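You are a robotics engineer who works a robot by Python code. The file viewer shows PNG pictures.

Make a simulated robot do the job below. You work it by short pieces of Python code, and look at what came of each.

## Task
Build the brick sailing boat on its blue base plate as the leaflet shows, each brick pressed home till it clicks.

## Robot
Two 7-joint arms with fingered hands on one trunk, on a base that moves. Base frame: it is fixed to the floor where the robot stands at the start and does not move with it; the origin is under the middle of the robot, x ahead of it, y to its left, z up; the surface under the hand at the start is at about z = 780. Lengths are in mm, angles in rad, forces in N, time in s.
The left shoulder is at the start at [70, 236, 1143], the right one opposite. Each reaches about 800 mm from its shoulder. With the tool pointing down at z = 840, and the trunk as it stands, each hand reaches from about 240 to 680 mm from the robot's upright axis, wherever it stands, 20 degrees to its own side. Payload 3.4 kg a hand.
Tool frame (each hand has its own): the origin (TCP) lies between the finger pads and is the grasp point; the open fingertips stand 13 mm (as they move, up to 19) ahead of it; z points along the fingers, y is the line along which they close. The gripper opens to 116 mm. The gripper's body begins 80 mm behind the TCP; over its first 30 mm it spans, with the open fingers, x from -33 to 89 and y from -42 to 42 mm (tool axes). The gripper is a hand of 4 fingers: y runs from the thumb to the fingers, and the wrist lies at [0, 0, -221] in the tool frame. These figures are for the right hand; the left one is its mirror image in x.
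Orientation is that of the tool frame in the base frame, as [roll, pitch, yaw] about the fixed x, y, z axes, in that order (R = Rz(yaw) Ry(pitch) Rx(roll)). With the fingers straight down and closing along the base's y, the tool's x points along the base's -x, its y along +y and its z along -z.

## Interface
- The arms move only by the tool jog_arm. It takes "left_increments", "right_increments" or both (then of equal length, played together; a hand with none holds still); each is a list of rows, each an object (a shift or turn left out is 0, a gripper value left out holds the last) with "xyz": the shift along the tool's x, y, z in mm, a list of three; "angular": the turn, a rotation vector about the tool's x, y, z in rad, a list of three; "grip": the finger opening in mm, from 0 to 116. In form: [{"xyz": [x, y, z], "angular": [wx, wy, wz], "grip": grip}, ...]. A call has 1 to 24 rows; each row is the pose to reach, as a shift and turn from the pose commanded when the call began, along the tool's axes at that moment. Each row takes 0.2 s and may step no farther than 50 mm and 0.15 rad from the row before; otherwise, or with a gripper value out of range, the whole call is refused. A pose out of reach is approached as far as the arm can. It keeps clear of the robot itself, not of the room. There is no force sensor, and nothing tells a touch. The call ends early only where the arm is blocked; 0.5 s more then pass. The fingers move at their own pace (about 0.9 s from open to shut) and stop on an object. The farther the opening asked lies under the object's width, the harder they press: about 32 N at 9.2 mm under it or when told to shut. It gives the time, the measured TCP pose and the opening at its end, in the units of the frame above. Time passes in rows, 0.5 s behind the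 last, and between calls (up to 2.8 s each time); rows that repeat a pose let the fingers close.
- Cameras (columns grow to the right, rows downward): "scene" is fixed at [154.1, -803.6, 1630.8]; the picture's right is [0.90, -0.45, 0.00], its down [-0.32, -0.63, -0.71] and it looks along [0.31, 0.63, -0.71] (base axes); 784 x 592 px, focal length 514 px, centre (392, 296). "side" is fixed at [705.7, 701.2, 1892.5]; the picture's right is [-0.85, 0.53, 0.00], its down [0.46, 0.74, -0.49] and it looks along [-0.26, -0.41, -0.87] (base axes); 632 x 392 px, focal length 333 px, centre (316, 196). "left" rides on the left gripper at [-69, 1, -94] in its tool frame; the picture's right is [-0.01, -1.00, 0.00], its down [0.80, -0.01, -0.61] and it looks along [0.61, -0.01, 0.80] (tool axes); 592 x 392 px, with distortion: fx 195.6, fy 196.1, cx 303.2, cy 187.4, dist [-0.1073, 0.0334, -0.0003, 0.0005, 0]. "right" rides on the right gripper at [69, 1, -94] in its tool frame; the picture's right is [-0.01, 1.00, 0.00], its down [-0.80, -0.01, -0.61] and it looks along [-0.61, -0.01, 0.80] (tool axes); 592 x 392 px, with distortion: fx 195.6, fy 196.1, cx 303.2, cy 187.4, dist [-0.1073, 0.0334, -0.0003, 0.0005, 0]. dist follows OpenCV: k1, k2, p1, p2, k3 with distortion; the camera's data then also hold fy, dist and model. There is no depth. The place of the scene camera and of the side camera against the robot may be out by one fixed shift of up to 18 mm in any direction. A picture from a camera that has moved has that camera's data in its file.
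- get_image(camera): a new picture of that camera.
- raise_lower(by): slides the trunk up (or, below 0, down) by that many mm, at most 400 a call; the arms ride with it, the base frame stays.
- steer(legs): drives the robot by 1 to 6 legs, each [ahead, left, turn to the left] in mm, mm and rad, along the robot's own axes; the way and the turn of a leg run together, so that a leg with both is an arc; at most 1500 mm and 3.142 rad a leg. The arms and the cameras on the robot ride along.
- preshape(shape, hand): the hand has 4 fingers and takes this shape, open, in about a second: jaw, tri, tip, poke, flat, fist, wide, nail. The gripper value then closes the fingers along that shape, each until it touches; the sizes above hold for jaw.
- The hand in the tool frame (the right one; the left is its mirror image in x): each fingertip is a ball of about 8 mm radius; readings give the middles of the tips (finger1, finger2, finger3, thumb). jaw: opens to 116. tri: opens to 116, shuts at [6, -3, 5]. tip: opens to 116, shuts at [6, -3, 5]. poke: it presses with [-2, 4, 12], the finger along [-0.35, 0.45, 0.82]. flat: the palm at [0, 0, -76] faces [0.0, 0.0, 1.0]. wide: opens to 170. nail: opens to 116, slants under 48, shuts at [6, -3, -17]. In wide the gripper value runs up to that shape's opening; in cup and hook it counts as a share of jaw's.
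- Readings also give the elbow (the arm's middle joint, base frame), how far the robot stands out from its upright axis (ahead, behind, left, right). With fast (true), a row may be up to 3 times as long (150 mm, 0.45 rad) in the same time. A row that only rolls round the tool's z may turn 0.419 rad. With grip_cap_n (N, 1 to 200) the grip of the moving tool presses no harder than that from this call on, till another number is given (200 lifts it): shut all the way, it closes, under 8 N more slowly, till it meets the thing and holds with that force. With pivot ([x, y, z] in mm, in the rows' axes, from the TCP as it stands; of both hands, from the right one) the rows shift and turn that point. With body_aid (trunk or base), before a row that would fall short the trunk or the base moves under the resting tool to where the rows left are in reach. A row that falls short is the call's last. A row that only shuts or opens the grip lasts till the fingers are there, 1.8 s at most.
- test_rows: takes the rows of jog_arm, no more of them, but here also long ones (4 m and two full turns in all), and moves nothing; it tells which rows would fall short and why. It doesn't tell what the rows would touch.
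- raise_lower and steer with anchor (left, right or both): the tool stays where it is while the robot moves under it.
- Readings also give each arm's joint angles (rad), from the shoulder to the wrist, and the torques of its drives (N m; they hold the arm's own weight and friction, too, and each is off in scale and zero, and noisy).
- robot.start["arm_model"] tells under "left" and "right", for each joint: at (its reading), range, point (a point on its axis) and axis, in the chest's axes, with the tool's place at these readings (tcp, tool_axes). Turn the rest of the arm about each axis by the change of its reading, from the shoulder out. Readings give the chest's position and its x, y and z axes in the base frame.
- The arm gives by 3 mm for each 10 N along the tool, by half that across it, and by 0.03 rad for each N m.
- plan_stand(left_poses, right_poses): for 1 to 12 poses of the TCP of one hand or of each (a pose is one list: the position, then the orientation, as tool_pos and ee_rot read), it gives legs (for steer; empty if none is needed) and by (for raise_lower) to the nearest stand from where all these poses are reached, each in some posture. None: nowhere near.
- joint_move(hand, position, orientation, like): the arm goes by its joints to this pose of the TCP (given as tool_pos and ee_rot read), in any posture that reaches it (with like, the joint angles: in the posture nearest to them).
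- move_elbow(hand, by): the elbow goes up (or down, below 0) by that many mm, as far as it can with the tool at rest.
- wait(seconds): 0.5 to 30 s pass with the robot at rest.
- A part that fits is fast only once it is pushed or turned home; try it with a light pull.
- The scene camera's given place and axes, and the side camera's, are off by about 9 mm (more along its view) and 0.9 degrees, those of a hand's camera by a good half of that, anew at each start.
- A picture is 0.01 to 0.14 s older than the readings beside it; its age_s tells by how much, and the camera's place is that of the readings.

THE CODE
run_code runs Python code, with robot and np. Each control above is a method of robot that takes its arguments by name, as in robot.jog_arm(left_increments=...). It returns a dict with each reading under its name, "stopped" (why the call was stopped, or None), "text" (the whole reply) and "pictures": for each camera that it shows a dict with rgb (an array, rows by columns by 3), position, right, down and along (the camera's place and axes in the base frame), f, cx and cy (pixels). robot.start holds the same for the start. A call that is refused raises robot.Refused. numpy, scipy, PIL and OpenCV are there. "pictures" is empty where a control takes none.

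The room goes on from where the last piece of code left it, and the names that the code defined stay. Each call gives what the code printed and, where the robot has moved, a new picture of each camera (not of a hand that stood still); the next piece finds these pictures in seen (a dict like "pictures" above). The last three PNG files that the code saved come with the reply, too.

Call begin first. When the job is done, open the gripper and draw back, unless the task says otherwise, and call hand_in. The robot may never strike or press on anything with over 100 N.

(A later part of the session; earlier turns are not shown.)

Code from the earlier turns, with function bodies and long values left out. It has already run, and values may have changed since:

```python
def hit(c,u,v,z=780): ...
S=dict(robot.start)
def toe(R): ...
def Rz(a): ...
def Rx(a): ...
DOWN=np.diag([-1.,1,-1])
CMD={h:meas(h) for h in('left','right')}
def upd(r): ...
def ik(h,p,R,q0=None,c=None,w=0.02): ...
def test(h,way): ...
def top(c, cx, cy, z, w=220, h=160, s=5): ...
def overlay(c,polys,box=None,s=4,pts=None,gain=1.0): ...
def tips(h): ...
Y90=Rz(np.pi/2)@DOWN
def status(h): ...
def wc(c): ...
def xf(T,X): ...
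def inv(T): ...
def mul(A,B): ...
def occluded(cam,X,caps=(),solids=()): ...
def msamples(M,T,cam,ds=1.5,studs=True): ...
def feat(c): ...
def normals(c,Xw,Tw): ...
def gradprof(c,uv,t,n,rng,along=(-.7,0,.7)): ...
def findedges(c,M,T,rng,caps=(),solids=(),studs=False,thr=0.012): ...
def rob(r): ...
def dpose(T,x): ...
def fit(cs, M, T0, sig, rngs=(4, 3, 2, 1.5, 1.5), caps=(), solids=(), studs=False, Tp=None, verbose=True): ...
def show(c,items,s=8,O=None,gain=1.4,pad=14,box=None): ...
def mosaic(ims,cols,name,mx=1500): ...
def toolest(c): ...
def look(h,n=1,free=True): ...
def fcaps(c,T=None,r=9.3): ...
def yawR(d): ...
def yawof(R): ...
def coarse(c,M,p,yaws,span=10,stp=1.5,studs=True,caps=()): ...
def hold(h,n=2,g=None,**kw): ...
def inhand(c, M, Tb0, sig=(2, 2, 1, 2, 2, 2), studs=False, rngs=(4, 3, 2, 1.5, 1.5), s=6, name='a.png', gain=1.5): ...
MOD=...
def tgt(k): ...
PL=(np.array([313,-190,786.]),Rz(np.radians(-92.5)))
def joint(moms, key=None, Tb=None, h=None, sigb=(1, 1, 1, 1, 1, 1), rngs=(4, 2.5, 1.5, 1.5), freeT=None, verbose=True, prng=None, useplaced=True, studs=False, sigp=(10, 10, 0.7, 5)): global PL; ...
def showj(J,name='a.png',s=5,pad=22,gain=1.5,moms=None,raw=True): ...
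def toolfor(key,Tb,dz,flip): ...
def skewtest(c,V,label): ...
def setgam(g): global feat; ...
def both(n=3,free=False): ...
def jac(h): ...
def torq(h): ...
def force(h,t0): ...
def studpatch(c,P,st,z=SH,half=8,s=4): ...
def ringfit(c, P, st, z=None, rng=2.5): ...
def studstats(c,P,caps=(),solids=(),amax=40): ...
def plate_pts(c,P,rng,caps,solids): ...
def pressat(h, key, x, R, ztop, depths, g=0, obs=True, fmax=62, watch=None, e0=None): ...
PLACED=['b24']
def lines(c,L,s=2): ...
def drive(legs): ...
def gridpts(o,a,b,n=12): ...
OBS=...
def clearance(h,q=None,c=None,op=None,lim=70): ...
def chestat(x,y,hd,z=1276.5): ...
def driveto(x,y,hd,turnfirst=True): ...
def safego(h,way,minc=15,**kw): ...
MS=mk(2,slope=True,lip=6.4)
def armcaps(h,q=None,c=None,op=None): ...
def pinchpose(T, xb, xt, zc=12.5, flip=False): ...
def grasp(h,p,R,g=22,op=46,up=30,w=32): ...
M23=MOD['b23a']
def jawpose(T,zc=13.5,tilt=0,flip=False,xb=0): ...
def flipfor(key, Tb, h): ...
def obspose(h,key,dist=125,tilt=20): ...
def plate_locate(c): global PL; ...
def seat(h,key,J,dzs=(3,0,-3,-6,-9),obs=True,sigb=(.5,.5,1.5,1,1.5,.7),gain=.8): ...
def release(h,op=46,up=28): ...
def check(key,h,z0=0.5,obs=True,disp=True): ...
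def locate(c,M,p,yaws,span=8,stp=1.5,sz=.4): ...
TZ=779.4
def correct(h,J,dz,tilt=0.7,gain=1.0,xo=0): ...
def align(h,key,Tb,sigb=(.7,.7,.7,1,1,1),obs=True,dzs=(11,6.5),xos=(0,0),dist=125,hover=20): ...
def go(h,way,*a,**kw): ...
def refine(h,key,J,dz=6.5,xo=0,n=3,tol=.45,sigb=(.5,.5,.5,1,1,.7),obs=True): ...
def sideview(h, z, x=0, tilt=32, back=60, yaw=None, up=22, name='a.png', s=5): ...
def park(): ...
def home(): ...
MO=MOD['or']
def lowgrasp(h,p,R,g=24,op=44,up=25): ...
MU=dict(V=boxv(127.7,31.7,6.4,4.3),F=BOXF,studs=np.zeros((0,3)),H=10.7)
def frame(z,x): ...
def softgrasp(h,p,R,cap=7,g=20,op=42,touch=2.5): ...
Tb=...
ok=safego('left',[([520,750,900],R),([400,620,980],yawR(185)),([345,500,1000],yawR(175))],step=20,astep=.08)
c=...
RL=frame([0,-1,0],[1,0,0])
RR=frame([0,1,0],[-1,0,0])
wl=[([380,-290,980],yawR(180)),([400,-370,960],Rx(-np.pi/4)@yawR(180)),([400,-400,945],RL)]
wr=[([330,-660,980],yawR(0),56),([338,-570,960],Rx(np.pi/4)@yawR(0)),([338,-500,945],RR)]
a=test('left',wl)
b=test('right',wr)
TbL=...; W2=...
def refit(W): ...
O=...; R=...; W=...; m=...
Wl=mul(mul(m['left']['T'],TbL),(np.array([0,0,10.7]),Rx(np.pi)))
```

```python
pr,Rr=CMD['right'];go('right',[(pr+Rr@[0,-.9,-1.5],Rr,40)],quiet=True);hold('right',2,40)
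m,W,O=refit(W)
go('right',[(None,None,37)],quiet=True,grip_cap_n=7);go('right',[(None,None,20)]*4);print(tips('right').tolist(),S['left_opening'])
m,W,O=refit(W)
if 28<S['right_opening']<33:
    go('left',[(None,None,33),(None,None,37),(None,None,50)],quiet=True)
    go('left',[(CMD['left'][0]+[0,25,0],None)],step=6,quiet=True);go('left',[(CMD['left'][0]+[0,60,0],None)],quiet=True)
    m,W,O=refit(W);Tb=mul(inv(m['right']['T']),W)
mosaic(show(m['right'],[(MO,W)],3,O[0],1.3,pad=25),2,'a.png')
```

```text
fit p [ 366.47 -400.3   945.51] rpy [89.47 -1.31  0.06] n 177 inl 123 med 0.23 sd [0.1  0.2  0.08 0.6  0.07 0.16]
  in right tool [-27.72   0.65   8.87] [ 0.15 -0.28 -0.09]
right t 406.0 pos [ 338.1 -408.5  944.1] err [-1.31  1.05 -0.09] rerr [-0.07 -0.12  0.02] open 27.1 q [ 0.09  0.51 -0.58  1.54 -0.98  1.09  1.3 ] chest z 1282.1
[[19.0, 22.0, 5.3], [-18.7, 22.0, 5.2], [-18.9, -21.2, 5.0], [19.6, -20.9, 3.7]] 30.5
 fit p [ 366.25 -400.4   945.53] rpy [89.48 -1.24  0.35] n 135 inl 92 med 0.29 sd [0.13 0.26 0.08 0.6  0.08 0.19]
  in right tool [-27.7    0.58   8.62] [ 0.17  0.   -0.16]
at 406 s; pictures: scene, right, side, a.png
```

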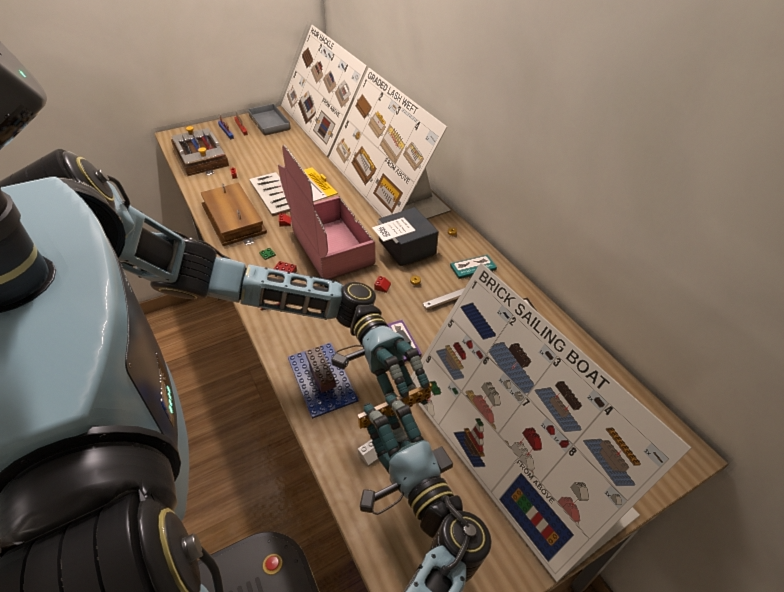

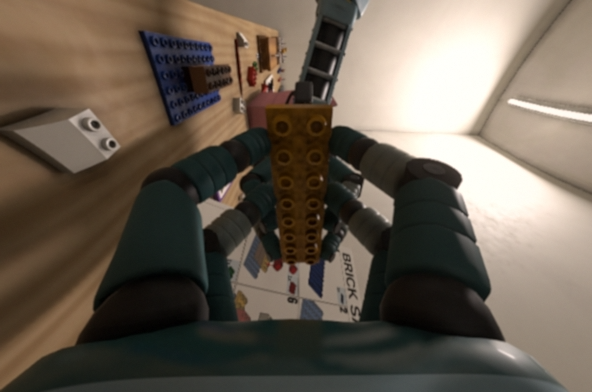

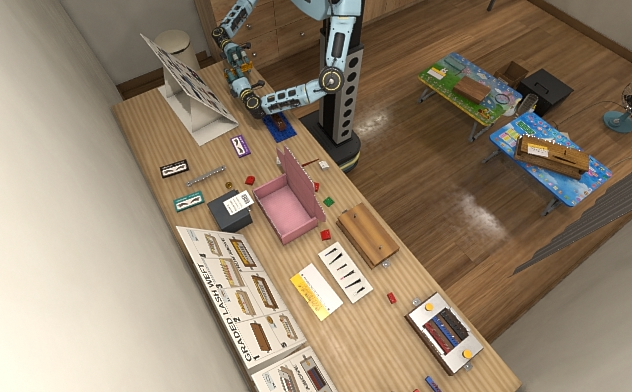

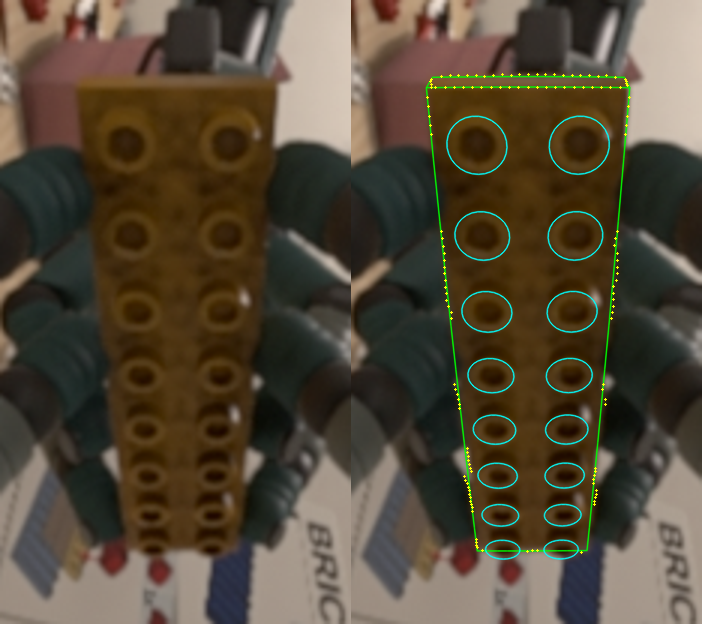

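```python
upd(robot.wait(seconds=1.5));print(S['right_opening'],tips('right').tolist())
if np.abs(tips('right')[:,1]).min()>19.5:
    go('left',[(None,None,32),(None,None,36),(None,None,40),(None,None,50)],quiet=True)
    m,W,O=refit(W)
    go('left',[(CMD['left'][0]+[0,25,0],None)],step=6,quiet=True);go('left',[(CMD['left'][0]+[0,60,0],None)],quiet=True)
    m,W,O=refit(W);Tb=mul(inv(m['right']['T']),W);print(S['right_opening'],tips('right').tolist())
```

```text
27.1 [[19.0, 22.0, 5.3], [-18.7, 22.0, 5.2], [-18.9, -21.2, 5.0], [19.6, -20.9, 3.7]]
 fit p [ 366.27 -399.97  945.59] rpy [89.46 -1.67  0.52] n 176 inl 135 med 0.13 sd [0.12 0.22 0.06 0.62 0.06 0.21]
  in right tool [-27.82   0.65   9.05] [0.17 0.16 0.27]
 fit p [ 366.27 -399.76  945.58] rpy [89.5  -1.69  0.53] n 176 inl 138 med 0.16 sd [0.13 0.23 0.06 0.62 0.06 0.24]
  in right tool [-27.84   0.63   9.17] [0.22 0.16 0.29]
27.7 [[19.0, 22.0, 5.3], [-18.7, 22.0, 5.2], [-18.9, -21.2, 5.0], [19.6, -20.9, 3.7]]
at 412 s; pictures: scene, left, side
```

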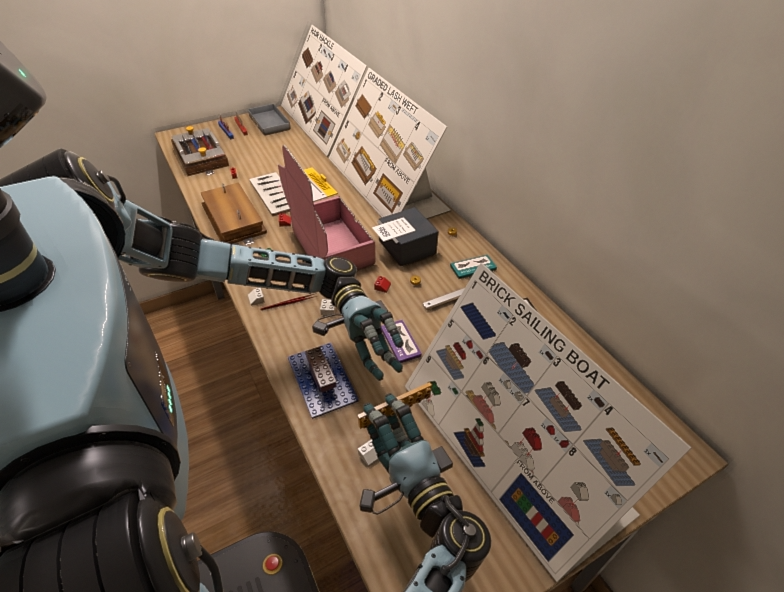

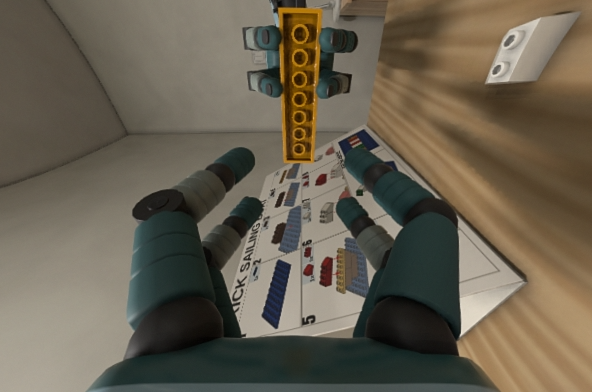

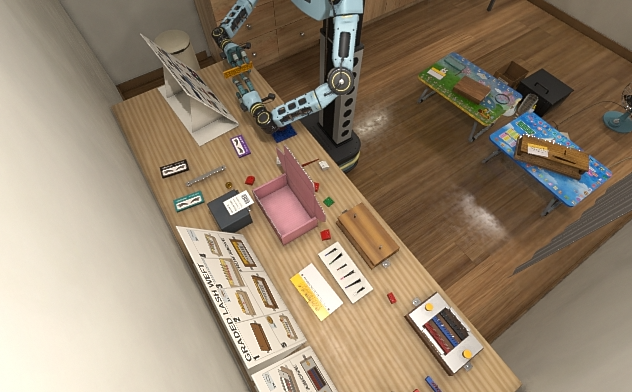

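```python
Tb=(Tb[0],Tb[1]@Rz(np.pi))
ok=safego('left',[([380,-290,970],Rx(-np.pi/4)@yawR(180)),([330,-230,990],yawR(180)),([290,-230,990],yawR(110))])
ok=ok and safego('right',[([338,-470,950],Rx(np.pi/4)@yawR(0)),([330,-540,950],yawR(0)),([300,-580,950],Y90)],step=15,astep=.07)
if ok:
    driveto(10,-190,0)
    c=look('right',3);Tb=inhand(c,MO,Tb,sig=(1,1,1,.7,.7,1),name=None)
    p,R=toolfor('or',Tb,45,False);print(p,yawof(R@DOWN))
    go('left',[([300,0,960],Y90)],quiet=True)
    J=align('right','or',Tb,dist=150)
```

```text
left t 418.8 pos [ 290.5 -228.7  991.2] err [0.5 1.3 1.2] rerr [-0.43  0.18 -0.19] open 50.1 q [ 0.94  1.   -1.19  2.36  1.22 -1.67 -1.53] chest z 1282.1
  clear {} elbow [173.5, 53.0, 1191.4]
right t 430.0 pos [ 300.1 -579.6  948.3] err [ 0.1  0.4 -1.7] rerr [ 0.29  0.32 -0.07] open 26.7 q [ 0.82  1.   -1.2   2.28 -2.04  1.6   1.19] chest z 1281.8
  clear {} elbow [161.9, -851.8, 1174.0]
base [9.8, -183.2, 0.009] chest [10.8, -186.8, 1281.9] [400.0, 263.0, 520.0, 521.0]
 fit p [27.55  1.34 -8.04] rpy [   0.08    0.7  -179.35] n 171 inl 149 med 0.13 sd [0.09 0.06 0.18 0.61 0.18 0.06]
[ 314.23 -216.18  877.53] 86.96472755239317
0rP:81/0.08 0rB:181/0.13 0lP:101/0.04 0lS:241/0.28 0lB:158/0.16
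 plate [ 313.56 -188.17  785.47] -92.42
 REL or [ 1.59  1.91 46.13 -0.24  0.25 -0.82] sd [0.2  0.18 0.14 0.51 0.15 0.07]
0rP:55/0.10 0rB:183/0.12 0lP:101/0.03 0lS:136/0.21 0lB:159/0.12
 plate [ 314.01 -188.24  785.26] -92.38
 REL or [ 1.25  0.4  20.9  -0.08 -0.81 -0.24] sd [0.16 0.16 0.18 0.53 0.18 0.07]
0rP:55/0.10 0rB:183/0.14 0lP:101/0.03 0lS:136/0.21 0lB:162/0.11 1rP:49/0.08 1rB:183/0.12 1lP:101/0.03 1lS:92/0.27 1lB:160/0.07
 plate [ 313.85 -188.16  785.22] -92.42
 REL or [-0.19  0.4  10.53  0.03 -0.44  0.29] sd [0.12 0.15 0.14 0.43 0.15 0.07]
0rP:49/0.08 0rB:184/0.12 0lP:101/0.03 0lS:92/0.27 0lB:160/0.08 1rP:46/0.05 1rB:184/0.12 1lP:101/0.04 1lS:75/0.22 1lB:159/0.11
 plate [ 313.72 -188.09  785.37] -92.46
 REL or [ 0.19 -0.82  6.37  0.35 -0.12 -0.24] sd [0.11 0.14 0.14 0.46 0.15 0.06]
at 442 s; pictures: scene, right, left, side, a.png
```

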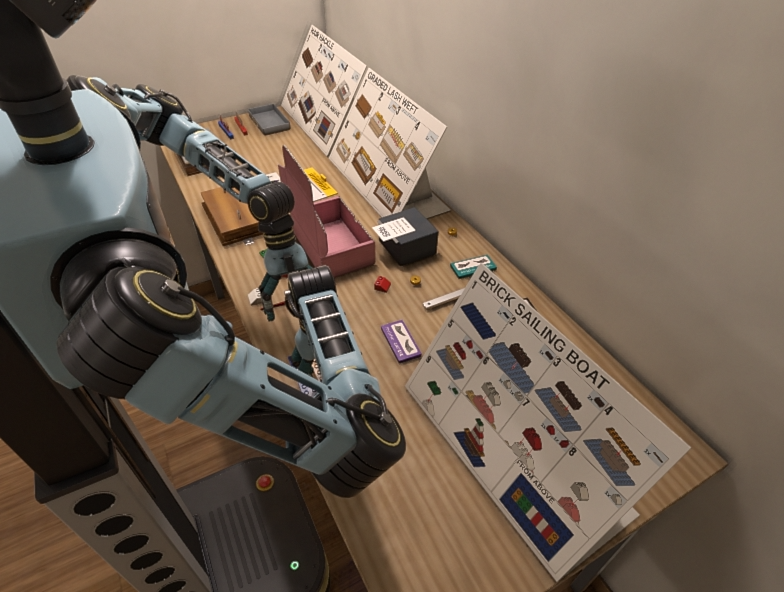

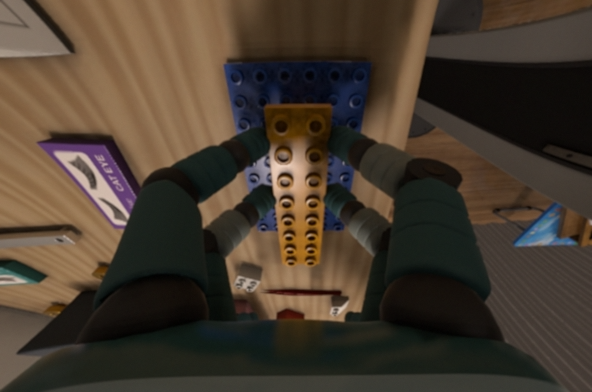

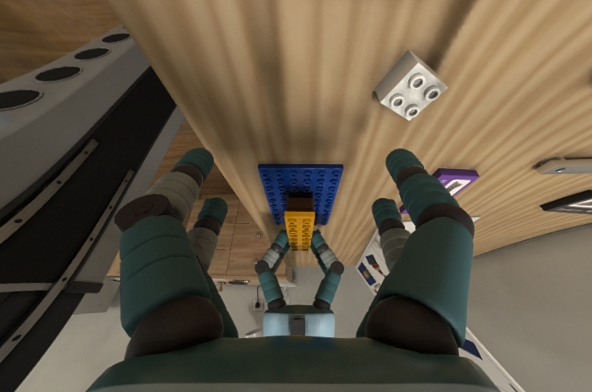

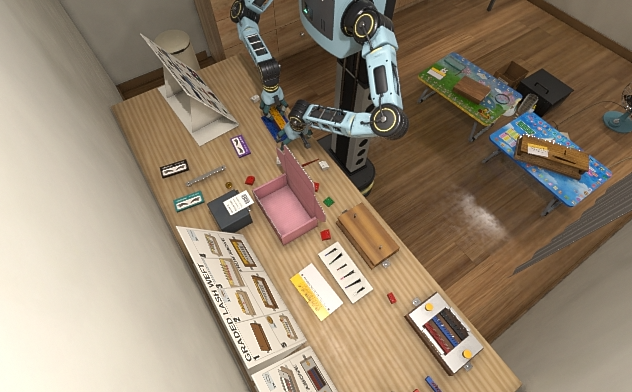

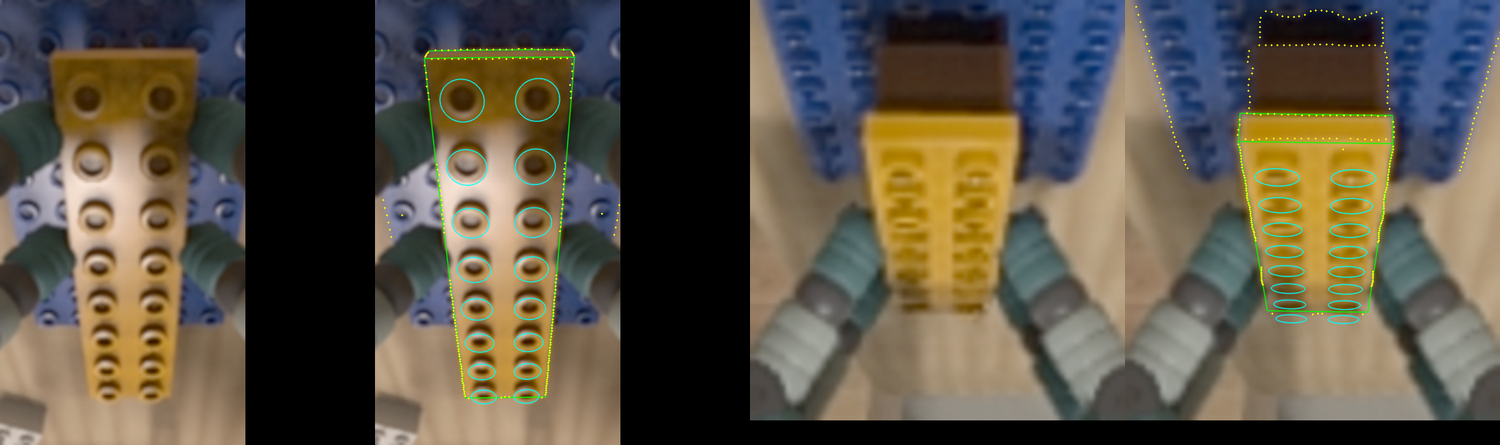

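```python
J=refine('right','or',J,dz=6,tol=.4,n=4)
if abs(J['e'][0])<.6 and abs(J['e'][1])<.6:
    p,R=correct('right',J,0,gain=.6,tilt=.5);t0=torq('right')
    for dz in (3.5,2):
        go('right',[(p+[0,0,dz],R)],step=1.5,quiet=True);m=both(2)
        J=joint([m],'or',J['B'],'right',sigb=(.5,.5,1.5,1,1.5,.7),sigp=(1,1,.3,.5),verbose=False);print(dz,force('right',t0),J['e'])
    if abs(J['e'][0])<.9 and abs(J['e'][1])<.9:
        go('right',[(None,None,31),(None,None,34),(None,None,38),(None,None,46)],quiet=True)
        go('right',[(CMD['right'][0]+[0,0,32],None)],step=8,quiet=True,grip_cap_n=200)
        J=check('or','right',3.5)
```

```text
0rP:48/0.09 0rB:184/0.14 0lP:101/0.03 0lS:73/0.23 0lB:160/0.08
 plate [ 314.01 -187.74  785.47] -92.35
 REL or [-0.64  0.39  5.73  0.34 -0.12 -0.04] sd [0.14 0.14 0.17 0.58 0.18 0.07]
0rP:47/0.09 0rB:185/0.13 0lP:101/0.02 0lS:75/0.24 0lB:162/0.09
 plate [ 314.13 -188.13  785.47] -92.35
 REL or [-0.13  0.31  6.65 -0.04 -0.11  0.27] sd [0.14 0.14 0.16 0.59 0.18 0.07]
3.5 [ 0.67 -2.77  5.43] [-0.18 -0.02  4.55 -0.   -0.05  0.16]
2 [ 0.84 -1.3   4.21] [-0.22  0.05  4.5   0.03  0.23  0.14]
0rP:74/0.13 0rB:217/0.13 0lP:101/0.04 0lS:73/0.19 0lB:219/0.08
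 plate [ 312.52 -188.09  785.66] -92.53
 REL or [-0.2  -0.04  3.78 -0.03  0.87  0.1 ] sd [0.12 0.14 0.16 0.59 0.17 0.07]
at 447 s; pictures: scene, right, side, a.png
```

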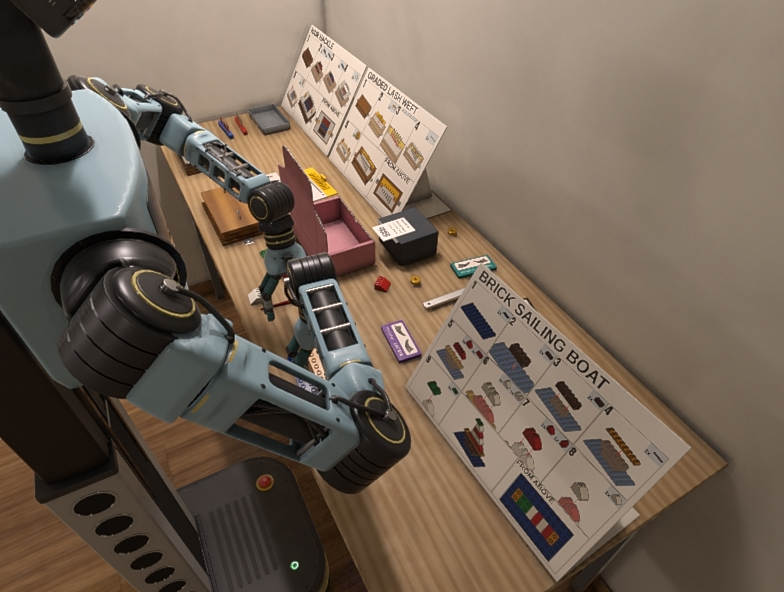

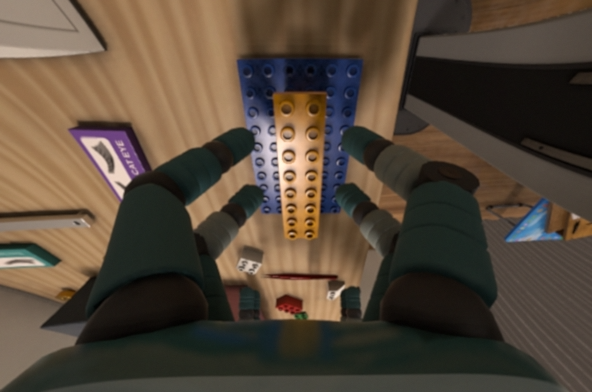

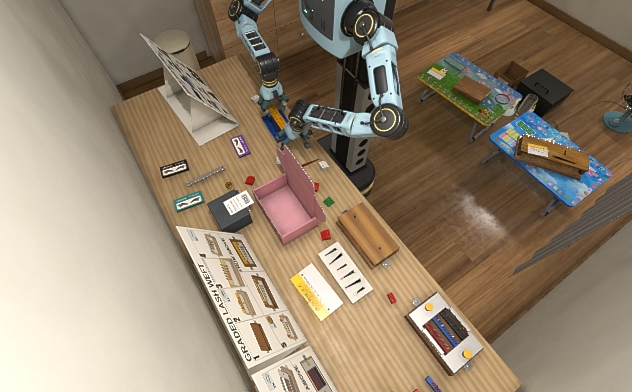

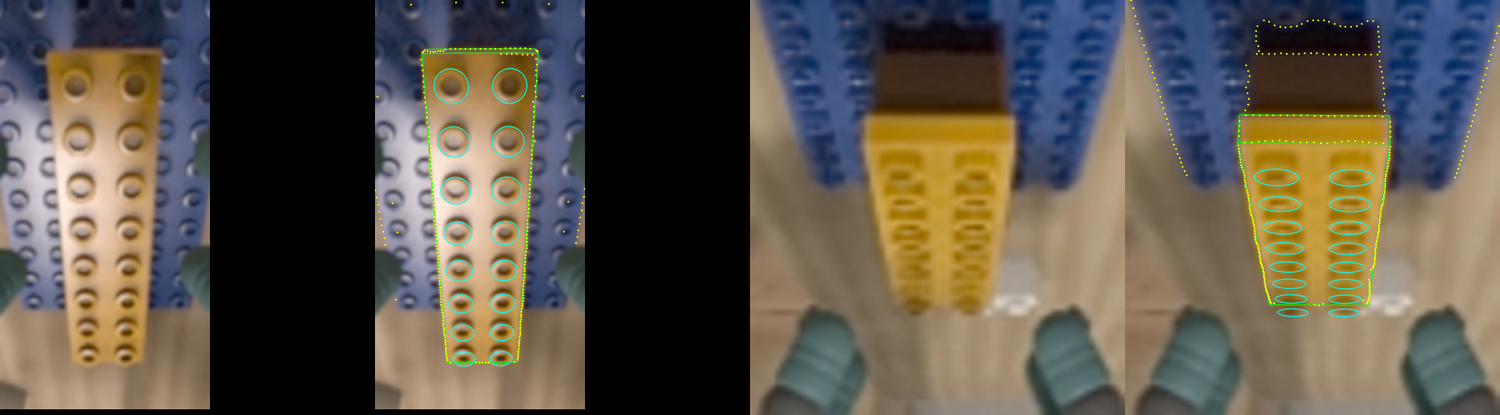

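```python
def pressat(h,x,ztop,depths,R=None,g=0,fmax=40,y=0):
    R=PL[1]@np.diag([1.,-1,-1]) if R is None else R
    pt=xf(PL,[x,y,ztop+13.4]);go(h,[(None,None,g)],quiet=True);go(h,[(pt+[0,0,10],R)],step=8,quiet=True)
    look(h);go(h,[(pt+[0,0,6.5],R)],step=2,quiet=True);t0=torq(h)
    for d in depths:
        r=go(h,[(pt-[0,0,d],R)],step=1.5,quiet=True);c=look(h,1,False);F=force(h,t0)
        print('d %5.1f tool z %.1f'%(d,c['T'][0][2]-pt[2]),'lat',(c['T'][0]-CMD[h][0])[:2],'F',F)
        if F[2]>fmax or r['stopped']: break
    go(h,[(pt+[0,0,1],R)],step=3,quiet=True);go(h,[(pt+[0,0,16],R)],step=8,quiet=True)
pressat('right',0,38.4+6.4+4.5,[-3,0,3,6,9,12])
go('right',[(CMD['right'][0]+[0,-20,8],None,50)],quiet=True);hold('right',2,50)
J=check('or','right',1)
```

```text
d  -3.0 tool z 4.9 lat [-0.84  0.13] F [-1.46  0.18  3.65]
d   0.0 tool z 3.5 lat [-1.58  0.81] F [-2.23 -0.78  9.89]
d   3.0 tool z 2.9 lat [-1.59  0.4 ] F [-3.88  0.37 14.5 ]
d   6.0 tool z 2.6 lat [-2.06  0.54] F [-6.49 -1.62 20.68]
d   9.0 tool z 1.3 lat [-1.96  0.92] F [-5.59 -4.21 24.75]
d  12.0 tool z 1.1 lat [-2.17  0.95] F [-4.79 -4.41 34.94]
0rP:86/0.10 0rB:216/0.13 0lP:101/0.03 0lS:70/0.14 0lB:225/0.13
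 plate [ 315.19 -187.59  785.66] -92.65
 REL or [-0.13  0.13  1.56  3.23  0.35  0.06] sd [0.13 0.14 0.18 0.83 0.19 0.06]
at 461 s; pictures: scene, right, side, a.png
```

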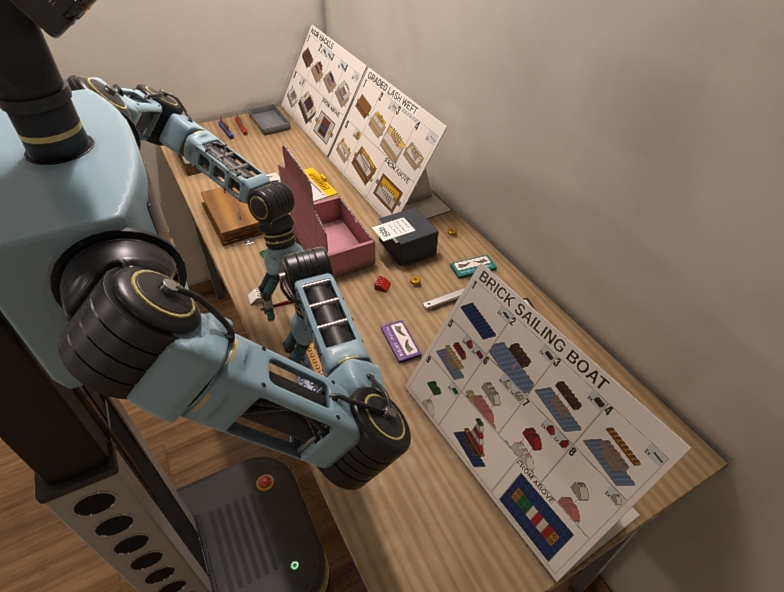

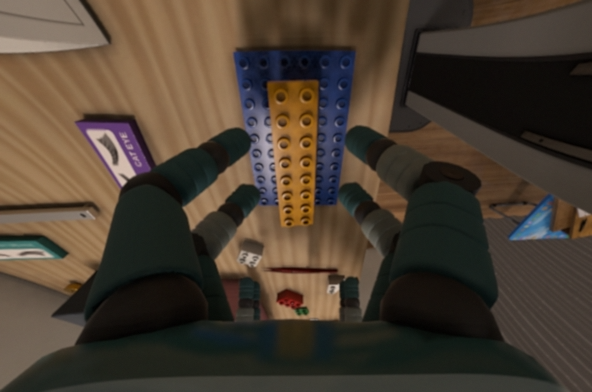

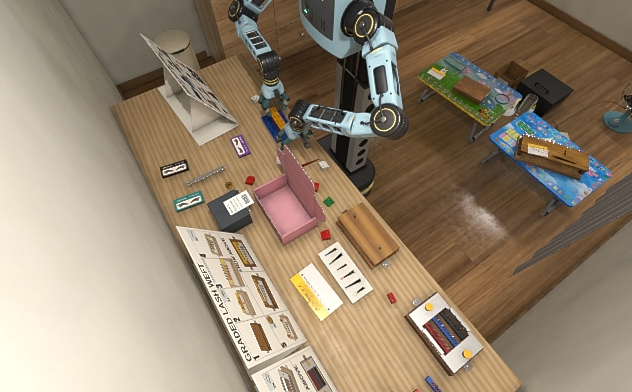

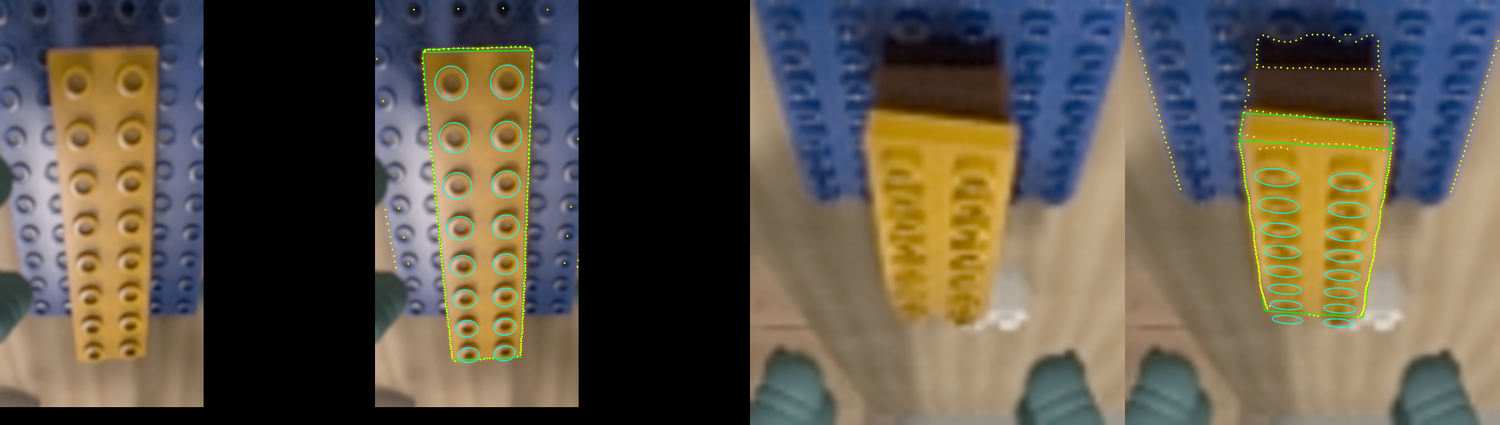

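```python
pressat('right',0,38.4+6.4+4.5,[-2,1,4,7,10,12],y=4.5)
go('right',[(CMD['right'][0]+[-4,-20,8],None,50)],quiet=True);hold('right',2,50)
J=check('or','right',.5)
```

```text
d  -2.0 tool z 3.1 lat [ 0.24 -0.51] F [ 0.24 -0.94  5.48]
d   1.0 tool z 3.2 lat [0.42 0.15] F [-0.49 -3.08 10.79]
d   4.0 tool z 0.4 lat [ 1.21 -0.34] F [ 1.29 -2.97 13.99]
d   7.0 tool z 0.2 lat [2.15 0.73] F [ 2.09 -4.33 21.21]
d  10.0 tool z 0.3 lat [1.5  0.75] F [ 4.73 -3.46 27.68]
d  12.0 tool z -1.0 lat [2.8  0.45] F [ 5.76 -3.23 29.97]
0rP:94/0.10 0rB:218/0.12 0lP:101/0.03 0lS:67/0.31 0lB:221/0.10
 plate [ 314.64 -187.44  785.55] -92.66
 REL or [-0.2   0.    0.25 -0.61 -0.05  0.09] sd [0.12 0.14 0.18 0.68 0.18 0.06]
at 474 s; pictures: scene, right, side, a.png
```

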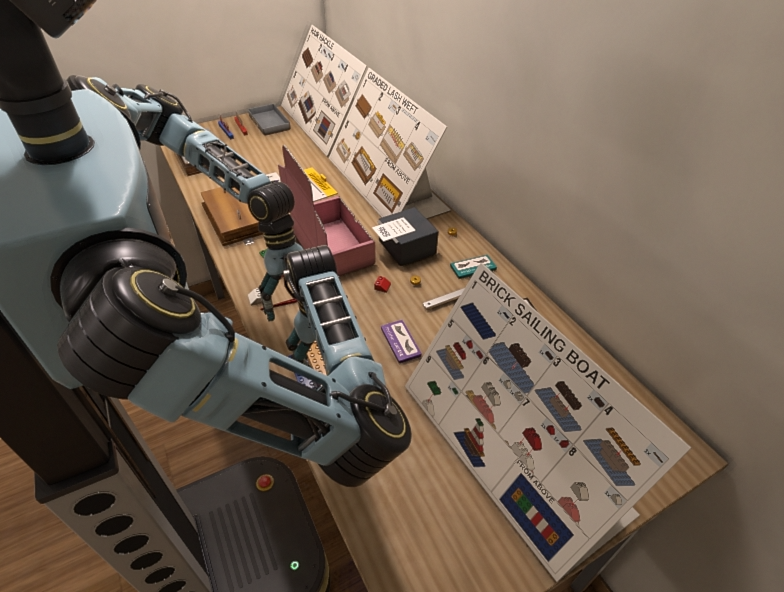

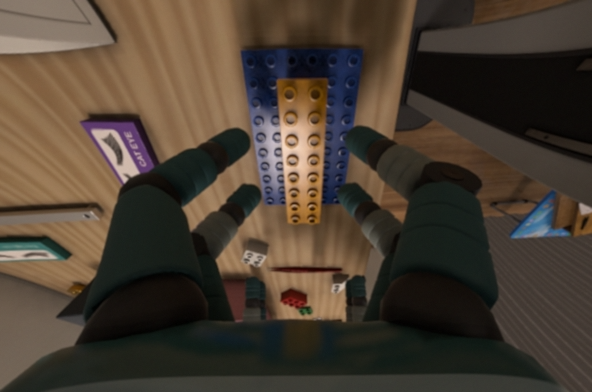

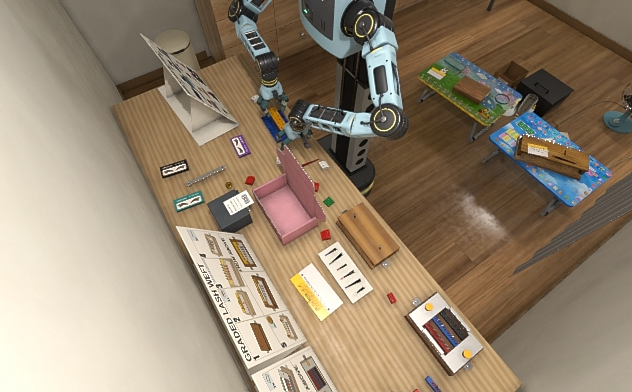

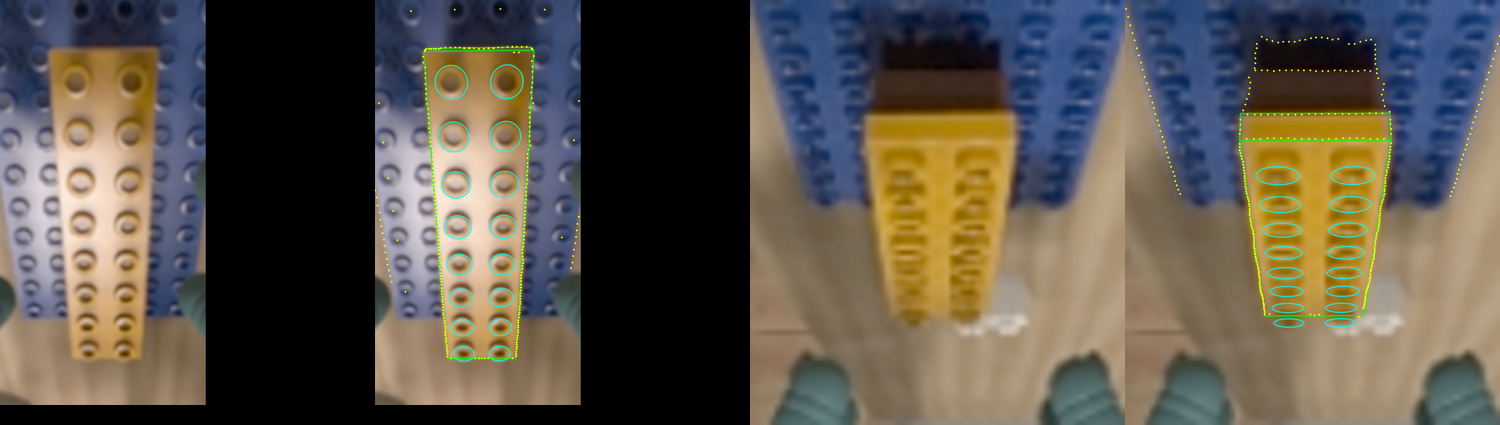

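```python
pressat('right',0,38.4+6.4+4.5,[0,6,10,13],y=.5,g=3);PLACED.append('or')
go('right',[(CMD['right'][0]+[0,-60,60],None,46),([310,-450,960],Y90)],quiet=True)
go('left',[([310,20,900],Y90,60),([315,140,900],Y90)],quiet=True,grip_cap_n=200);status('left')
cA=look('left',2)
safego('left',[([315,270,900],Y90)]);cB=look('left',2)
mosaic([top(cA,400,80,TZ+10,300,340,2),top(cB,380,230,TZ+10,300,340,2)],2,'a.png')
```

```text
d   0.0 tool z 1.5 lat [0.69 0.88] F [-0.74  1.76  1.97]
d   6.0 tool z 0.5 lat [-0.28  0.66] F [-0.7   2.19 16.19]
d  10.0 tool z 0.7 lat [0.77 0.44] F [ 0.64  1.16 26.24]
d  13.0 tool z 0.4 lat [0.43 0.48] F [-0.54 -0.89 34.4 ]
left t 491.1 pos [315.3 140.4 903.9] err [0.3 0.4 3.9] rerr [-0.23 -0.03 -0.07] open 59.1 q [ 0.74  1.52 -1.31  2.27  1.15 -1.16 -2.33] chest z 1281.5
left t 492.7 pos [314.3 269.7 900.4] err [-0.7 -0.3  0.4] rerr [-0.23 -0.03 -0.07] open 59.1 q [ 0.7   1.73 -1.32  2.    1.42 -0.96 -2.81] chest z 1281.7
  clear {('lid', 'wrist'): 64, ('lid', 'fing'): 49} elbow [68.6, 324.8, 1300.3]
at 493 s; pictures: scene, right, left, side, a.png
```

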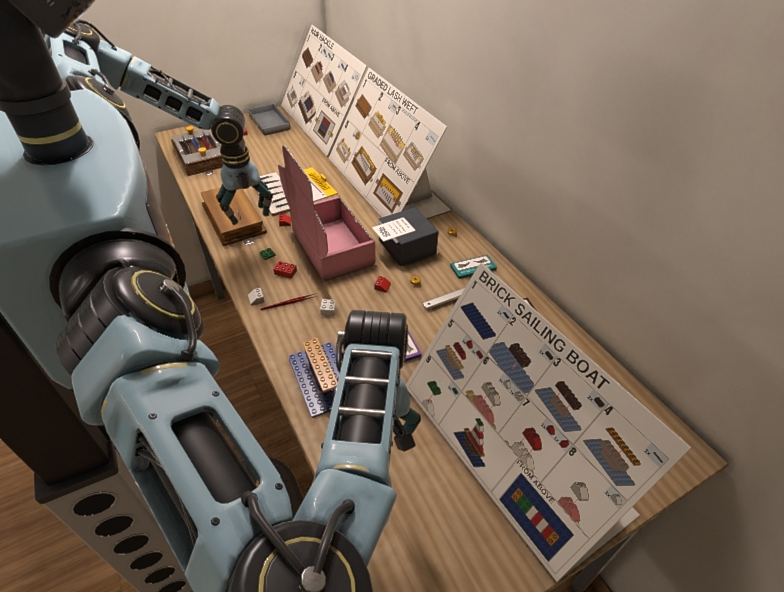

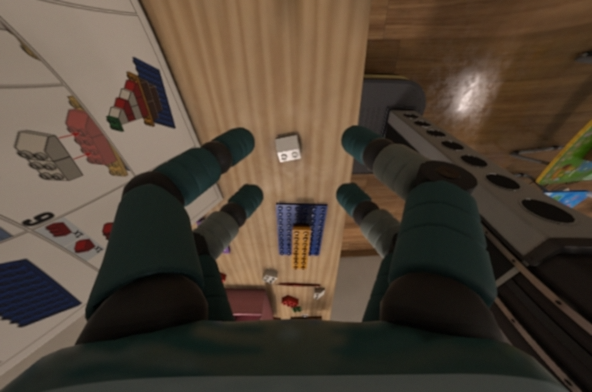

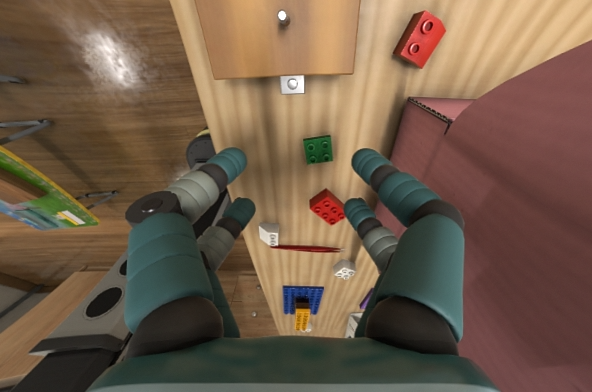

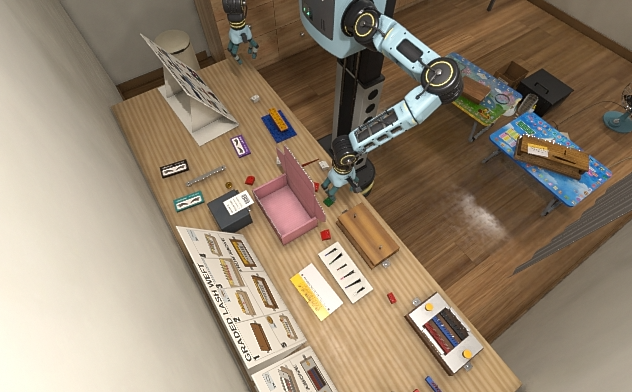

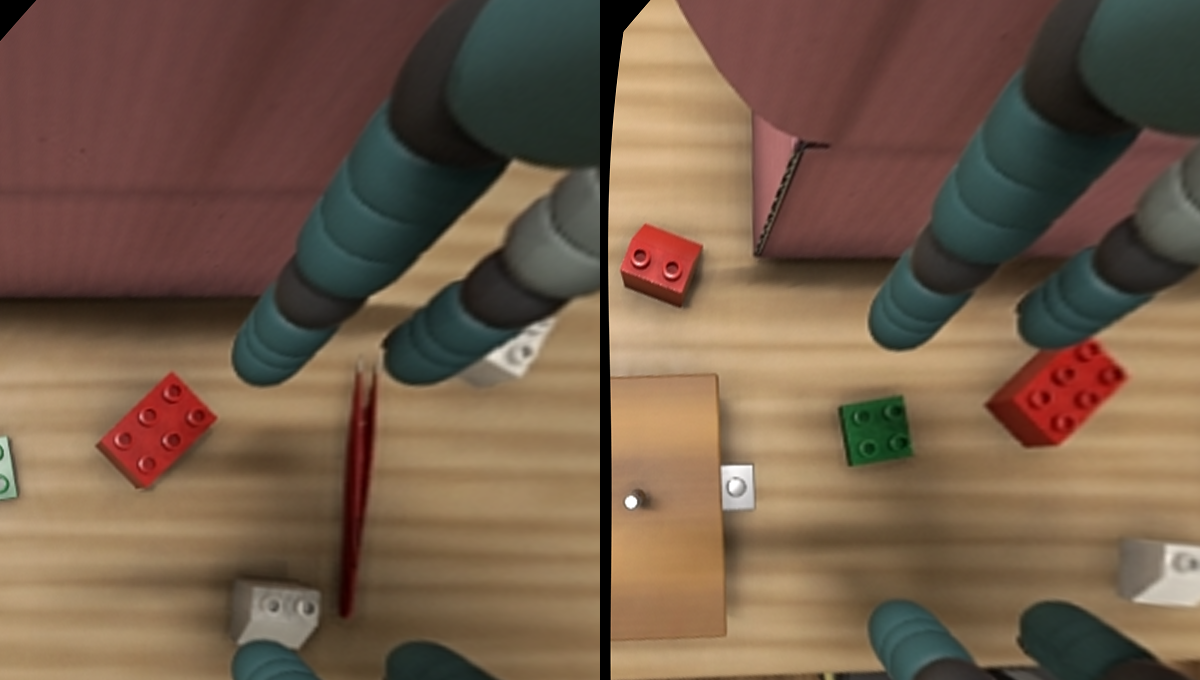

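```python
OBS['lid']=np.vstack([gridpts([425,88,840],[0,178,0],[0,0,202],8),gridpts([425,22,850],[0,308,0],[0,0,110],8),gridpts([427,85,780],[0,215,0],[0,0,65],8),gridpts([427,85,845],[0,215,0],[138,0,0])])
T,O,qq=locate(cA,M23,[355,153],range(-52,-38,2))
TGR,_,_=locate(cB,MOD['gr'],[335,242],range(0,16,2));TRS2,_,_=locate(cB,MS,[420,347],range(-30,-8,2));TWS1,_,_=locate(cB,MS,[266,88],range(170,192,2))
print('box corner',hit(cB,391,163,TZ),hit(cB,408,98,TZ))
p,R=jawpose(T,14.5)
if safego('left',[(p+[-25,25,75],R,42),(p+[-3,0,40],R,42)],minc=5):
    c=look('left',2);T,O,qq=locate(c,M23,T[0],yawof(T[1])+np.arange(-2,3,1),3,1)
    p,R=jawpose(T,14.5);print(qq,clearance('left',ik('left',p,R,w=.002)[0],op=42))
    if qq>.7:
        c1=grasp('left',p,R,op=42)
        Tb=inhand(c1,M23,mul(inv((p,R)),T),sig=(2,2,2,.7,.7,2),s=4,gain=1.0)
```

```text
fit p [353.7  153.15 779.17] rpy [ -0.    -0.03 -45.82] n 192 inl 192 med 0.08 sd [0.08 0.1  0.3  0.1  0.1  0.16]
 fit p [334.99 238.86 779.05] rpy [0.01 0.   9.89] n 109 inl 106 med 0.12 sd [0.1  0.19 0.37 0.1  0.1  0.43]
 fit p [419.96 348.39 779.29] rpy [ -0.    -0.05 -20.74] n 150 inl 134 med 0.14 sd [0.17 0.06 0.31 0.1  0.1  0.28]
 fit p [262.45  93.96 779.44] rpy [ -0.    -0.02 174.56] n 161 inl 130 med 0.21 sd [0.15 0.54 0.38 0.1  0.1  0.56]
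box corner [428.89 221.28 779.4 ] [426.69 300.08 779.4 ]
left t 495.8 pos [347.2 152.9 834. ] err [-3.49 -0.26 -4.17] rerr [0.21 0.24 0.15] open 41.9 q [ 0.73  1.33 -1.41  1.97  1.09 -1.06 -1.62] chest z 1282.7
  clear {('lid', 'fore'): 27, ('lid', 'wrist'): 29, ('lid', 'cam'): 67, ('lid', 'fing'): 17} elbow [139.0, 307.6, 1216.6]
 fit p [352.65 151.95 779.07] rpy [  0.01  -0.01 -45.73] n 139 inl 122 med 0.11 sd [0.11 0.1  0.24 0.1  0.1  0.2 ]
0.8776978417266187 {('lid', 'fore'): 20, ('lid', 'wrist'): 24, ('lid', 'cam'): 62, ('lid', 'fing'): 13}
left t 500.4 pos [354.4 152.1 798.4] err [1.76 0.15 0.33] rerr [ 0.02 -0.26  0.07] open 27.5 q [ 0.69  1.25 -1.43  1.85  1.05 -0.99 -1.63] chest z 1282.6
[[-18.6, 22.0, 3.6], [19.1, 20.7, 4.3], [18.7, -20.3, 3.4], [-18.5, -19.8, 3.2]]
 fit p [ -0.44   0.79 -18.8 ] rpy [   0.09    0.59 -179.71] n 79 inl 65 med 0.09 sd [0.18 0.19 0.26 0.57 0.37 0.42]
at 502 s; pictures: scene, left, side, a.png
```

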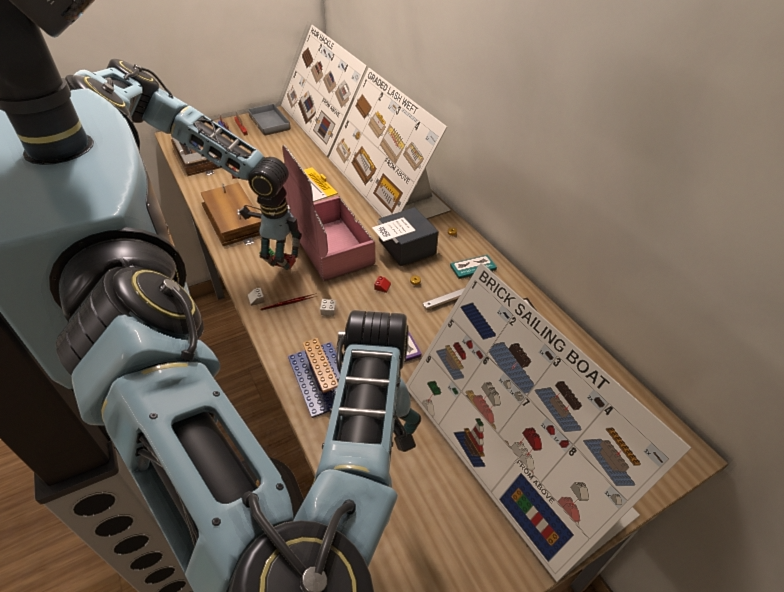

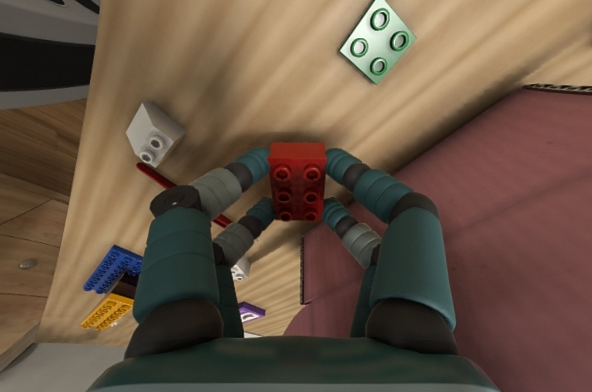

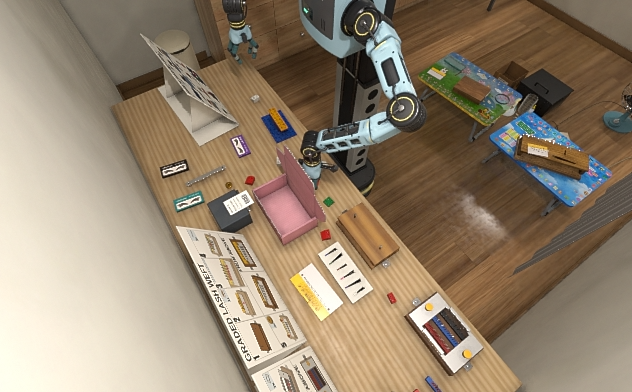

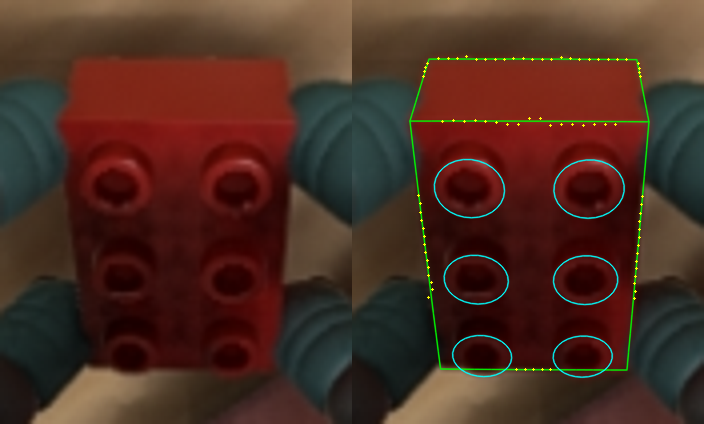

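```python
safego('left',[([320,130,890],yawR(120)),([315,-60,920],Y90)],minc=8)
J=align('left','r23',Tb,dist=135);J=refine('left','r23',J,dz=6)
if abs(J['e'][0])<.6 and abs(J['e'][1])<.6:
    J=seat('left','r23',J,dzs=(3,0,-3,-6,-9,-11),gain=.6)
    if J['e'][2]<1.2: release('left');J=check('r23','left')
```

```text
left t 505.7 pos [317.9 -62.1 919.5] err [ 2.9 -2.1 -0.5] rerr [ 0.   -0.09  0.05] open 27.5 q [ 0.9   0.83 -1.43  2.26  0.99 -1.57 -1.74] chest z 1282.4
  clear {} elbow [242.4, 233.5, 1155.8]
0rP:98/0.06 0rS:268/0.36 0rB:72/0.26 0lP:102/0.06 0lS:117/0.25 0lB:83/0.17
 plate [ 314.27 -186.01  785.75] -92.77
 REL r23 [ 2.02  3.07 43.83 -0.   -0.71  0.46] sd [0.22 0.16 0.14 0.41 0.28 0.29]
0rP:99/0.05 0rS:223/0.33 0rB:73/0.30 0lP:102/0.05 0lS:100/0.13 0lB:82/0.14
 plate [ 314.32 -185.93  785.99] -92.88
 REL r23 [-1.96 -2.23 21.03  0.28  1.05 -0.37] sd [0.17 0.15 0.15 0.46 0.28 0.3 ]
0rP:99/0.05 0rS:221/0.36 0rB:74/0.30 0lP:102/0.04 0lS:99/0.13 0lB:79/0.30 1rP:100/0.05 1rS:193/0.26 1rB:78/0.33 1lP:97/0.06 1lS:110/0.20 1lB:85/0.20
 plate [ 314.4  -186.07  786.03] -92.92
 REL r23 [-0.44  0.03 11.42 -0.33  1.03 -0.51] sd [0.14 0.13 0.15 0.39 0.21 0.25]
0rP:100/0.05 0rS:191/0.26 0rB:75/0.35 0lP:97/0.05 0lS:108/0.16 0lB:84/0.11 1rP:99/0.05 1rS:174/0.28 1rB:73/0.33 1lP:87/0.07 1lS:112/0.13 1lB:84/0.09
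 plate [ 314.66 -186.12  785.79] -92.95
 REL r23 [ 0.44  0.6   6.15 -0.76  0.16  0.16] sd [0.12 0.13 0.15 0.4  0.2  0.24]
0rP:98/0.05 0rS:175/0.25 0rB:77/0.33 0lP:92/0.07 0lS:118/0.14 0lB:83/0.10
 plate [ 313.72 -185.66  785.82] -92.79
 REL r23 [ 0.01 -0.64  6.43 -0.61 -0.02  0.15] sd [0.15 0.16 0.16 0.5  0.27 0.31]
0rP:100/0.05 0rS:174/0.30 0rB:78/0.49 0lP:89/0.06 0lS:121/0.13 0lB:83/0.07
 plate [ 313.79 -185.65  785.74] -92.76
 REL r23 [ 0.34  0.15  5.77 -0.07  0.22 -0.19] sd [0.15 0.16 0.17 0.53 0.28 0.32]
dz  3.0 dev [-2.21  1.65  1.76] F [-1.17 -0.13  1.11] REL [-0.03 -0.03  4.14 -0.36  0.24 -0.18] B [-0.05  0.21 17.99]
dz  0.0 dev [-2.76  0.63  4.29] F [-1.02  1.62  8.56] REL [ 0.09  0.03  3.31 -0.31  0.38 -0.13] B [-0.07  0.13 17.91]
dz -3.0 dev [-2.94  1.3   5.8 ] F [-1.46 -0.71 11.84] REL [ 0.13  0.05  2.74 -0.59 -0.02 -0.13] B [-0.07  0.12 17.52]
dz -6.0 dev [-1.92  2.04  7.38] F [-2.29  0.33 13.77] REL [ 0.11 -0.02  0.78 -0.67 -0.18 -0.2 ] B [-0.1   0.22 17.39]
dz -9.0 dev [-1.88  1.29  8.19] F [-2.43 -1.84 17.37] REL [ 0.24 -0.03 -0.27 -0.83  0.14 -0.05] B [-0.19  0.41 17.11]
dz -11.0 dev [-1.8   1.28  9.89] F [-2.21  1.75 24.14] REL [ 0.25  0.03 -0.25 -0.65  0.04  0.15] B [-0.21  0.39 16.95]
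0rP:96/0.07 0rS:158/0.21 0rB:104/0.29 0lP:117/0.08 0lS:125/0.14 0lB:118/0.20
 plate [ 315.53 -185.35  785.68] -92.37
 REL r23 [ 0.04 -0.04 -0.51 -0.57  0.06  0.16] sd [0.21 0.14 0.18 0.47 0.36 0.19]
at 523 s; pictures: scene, right, left, side, a.png
```

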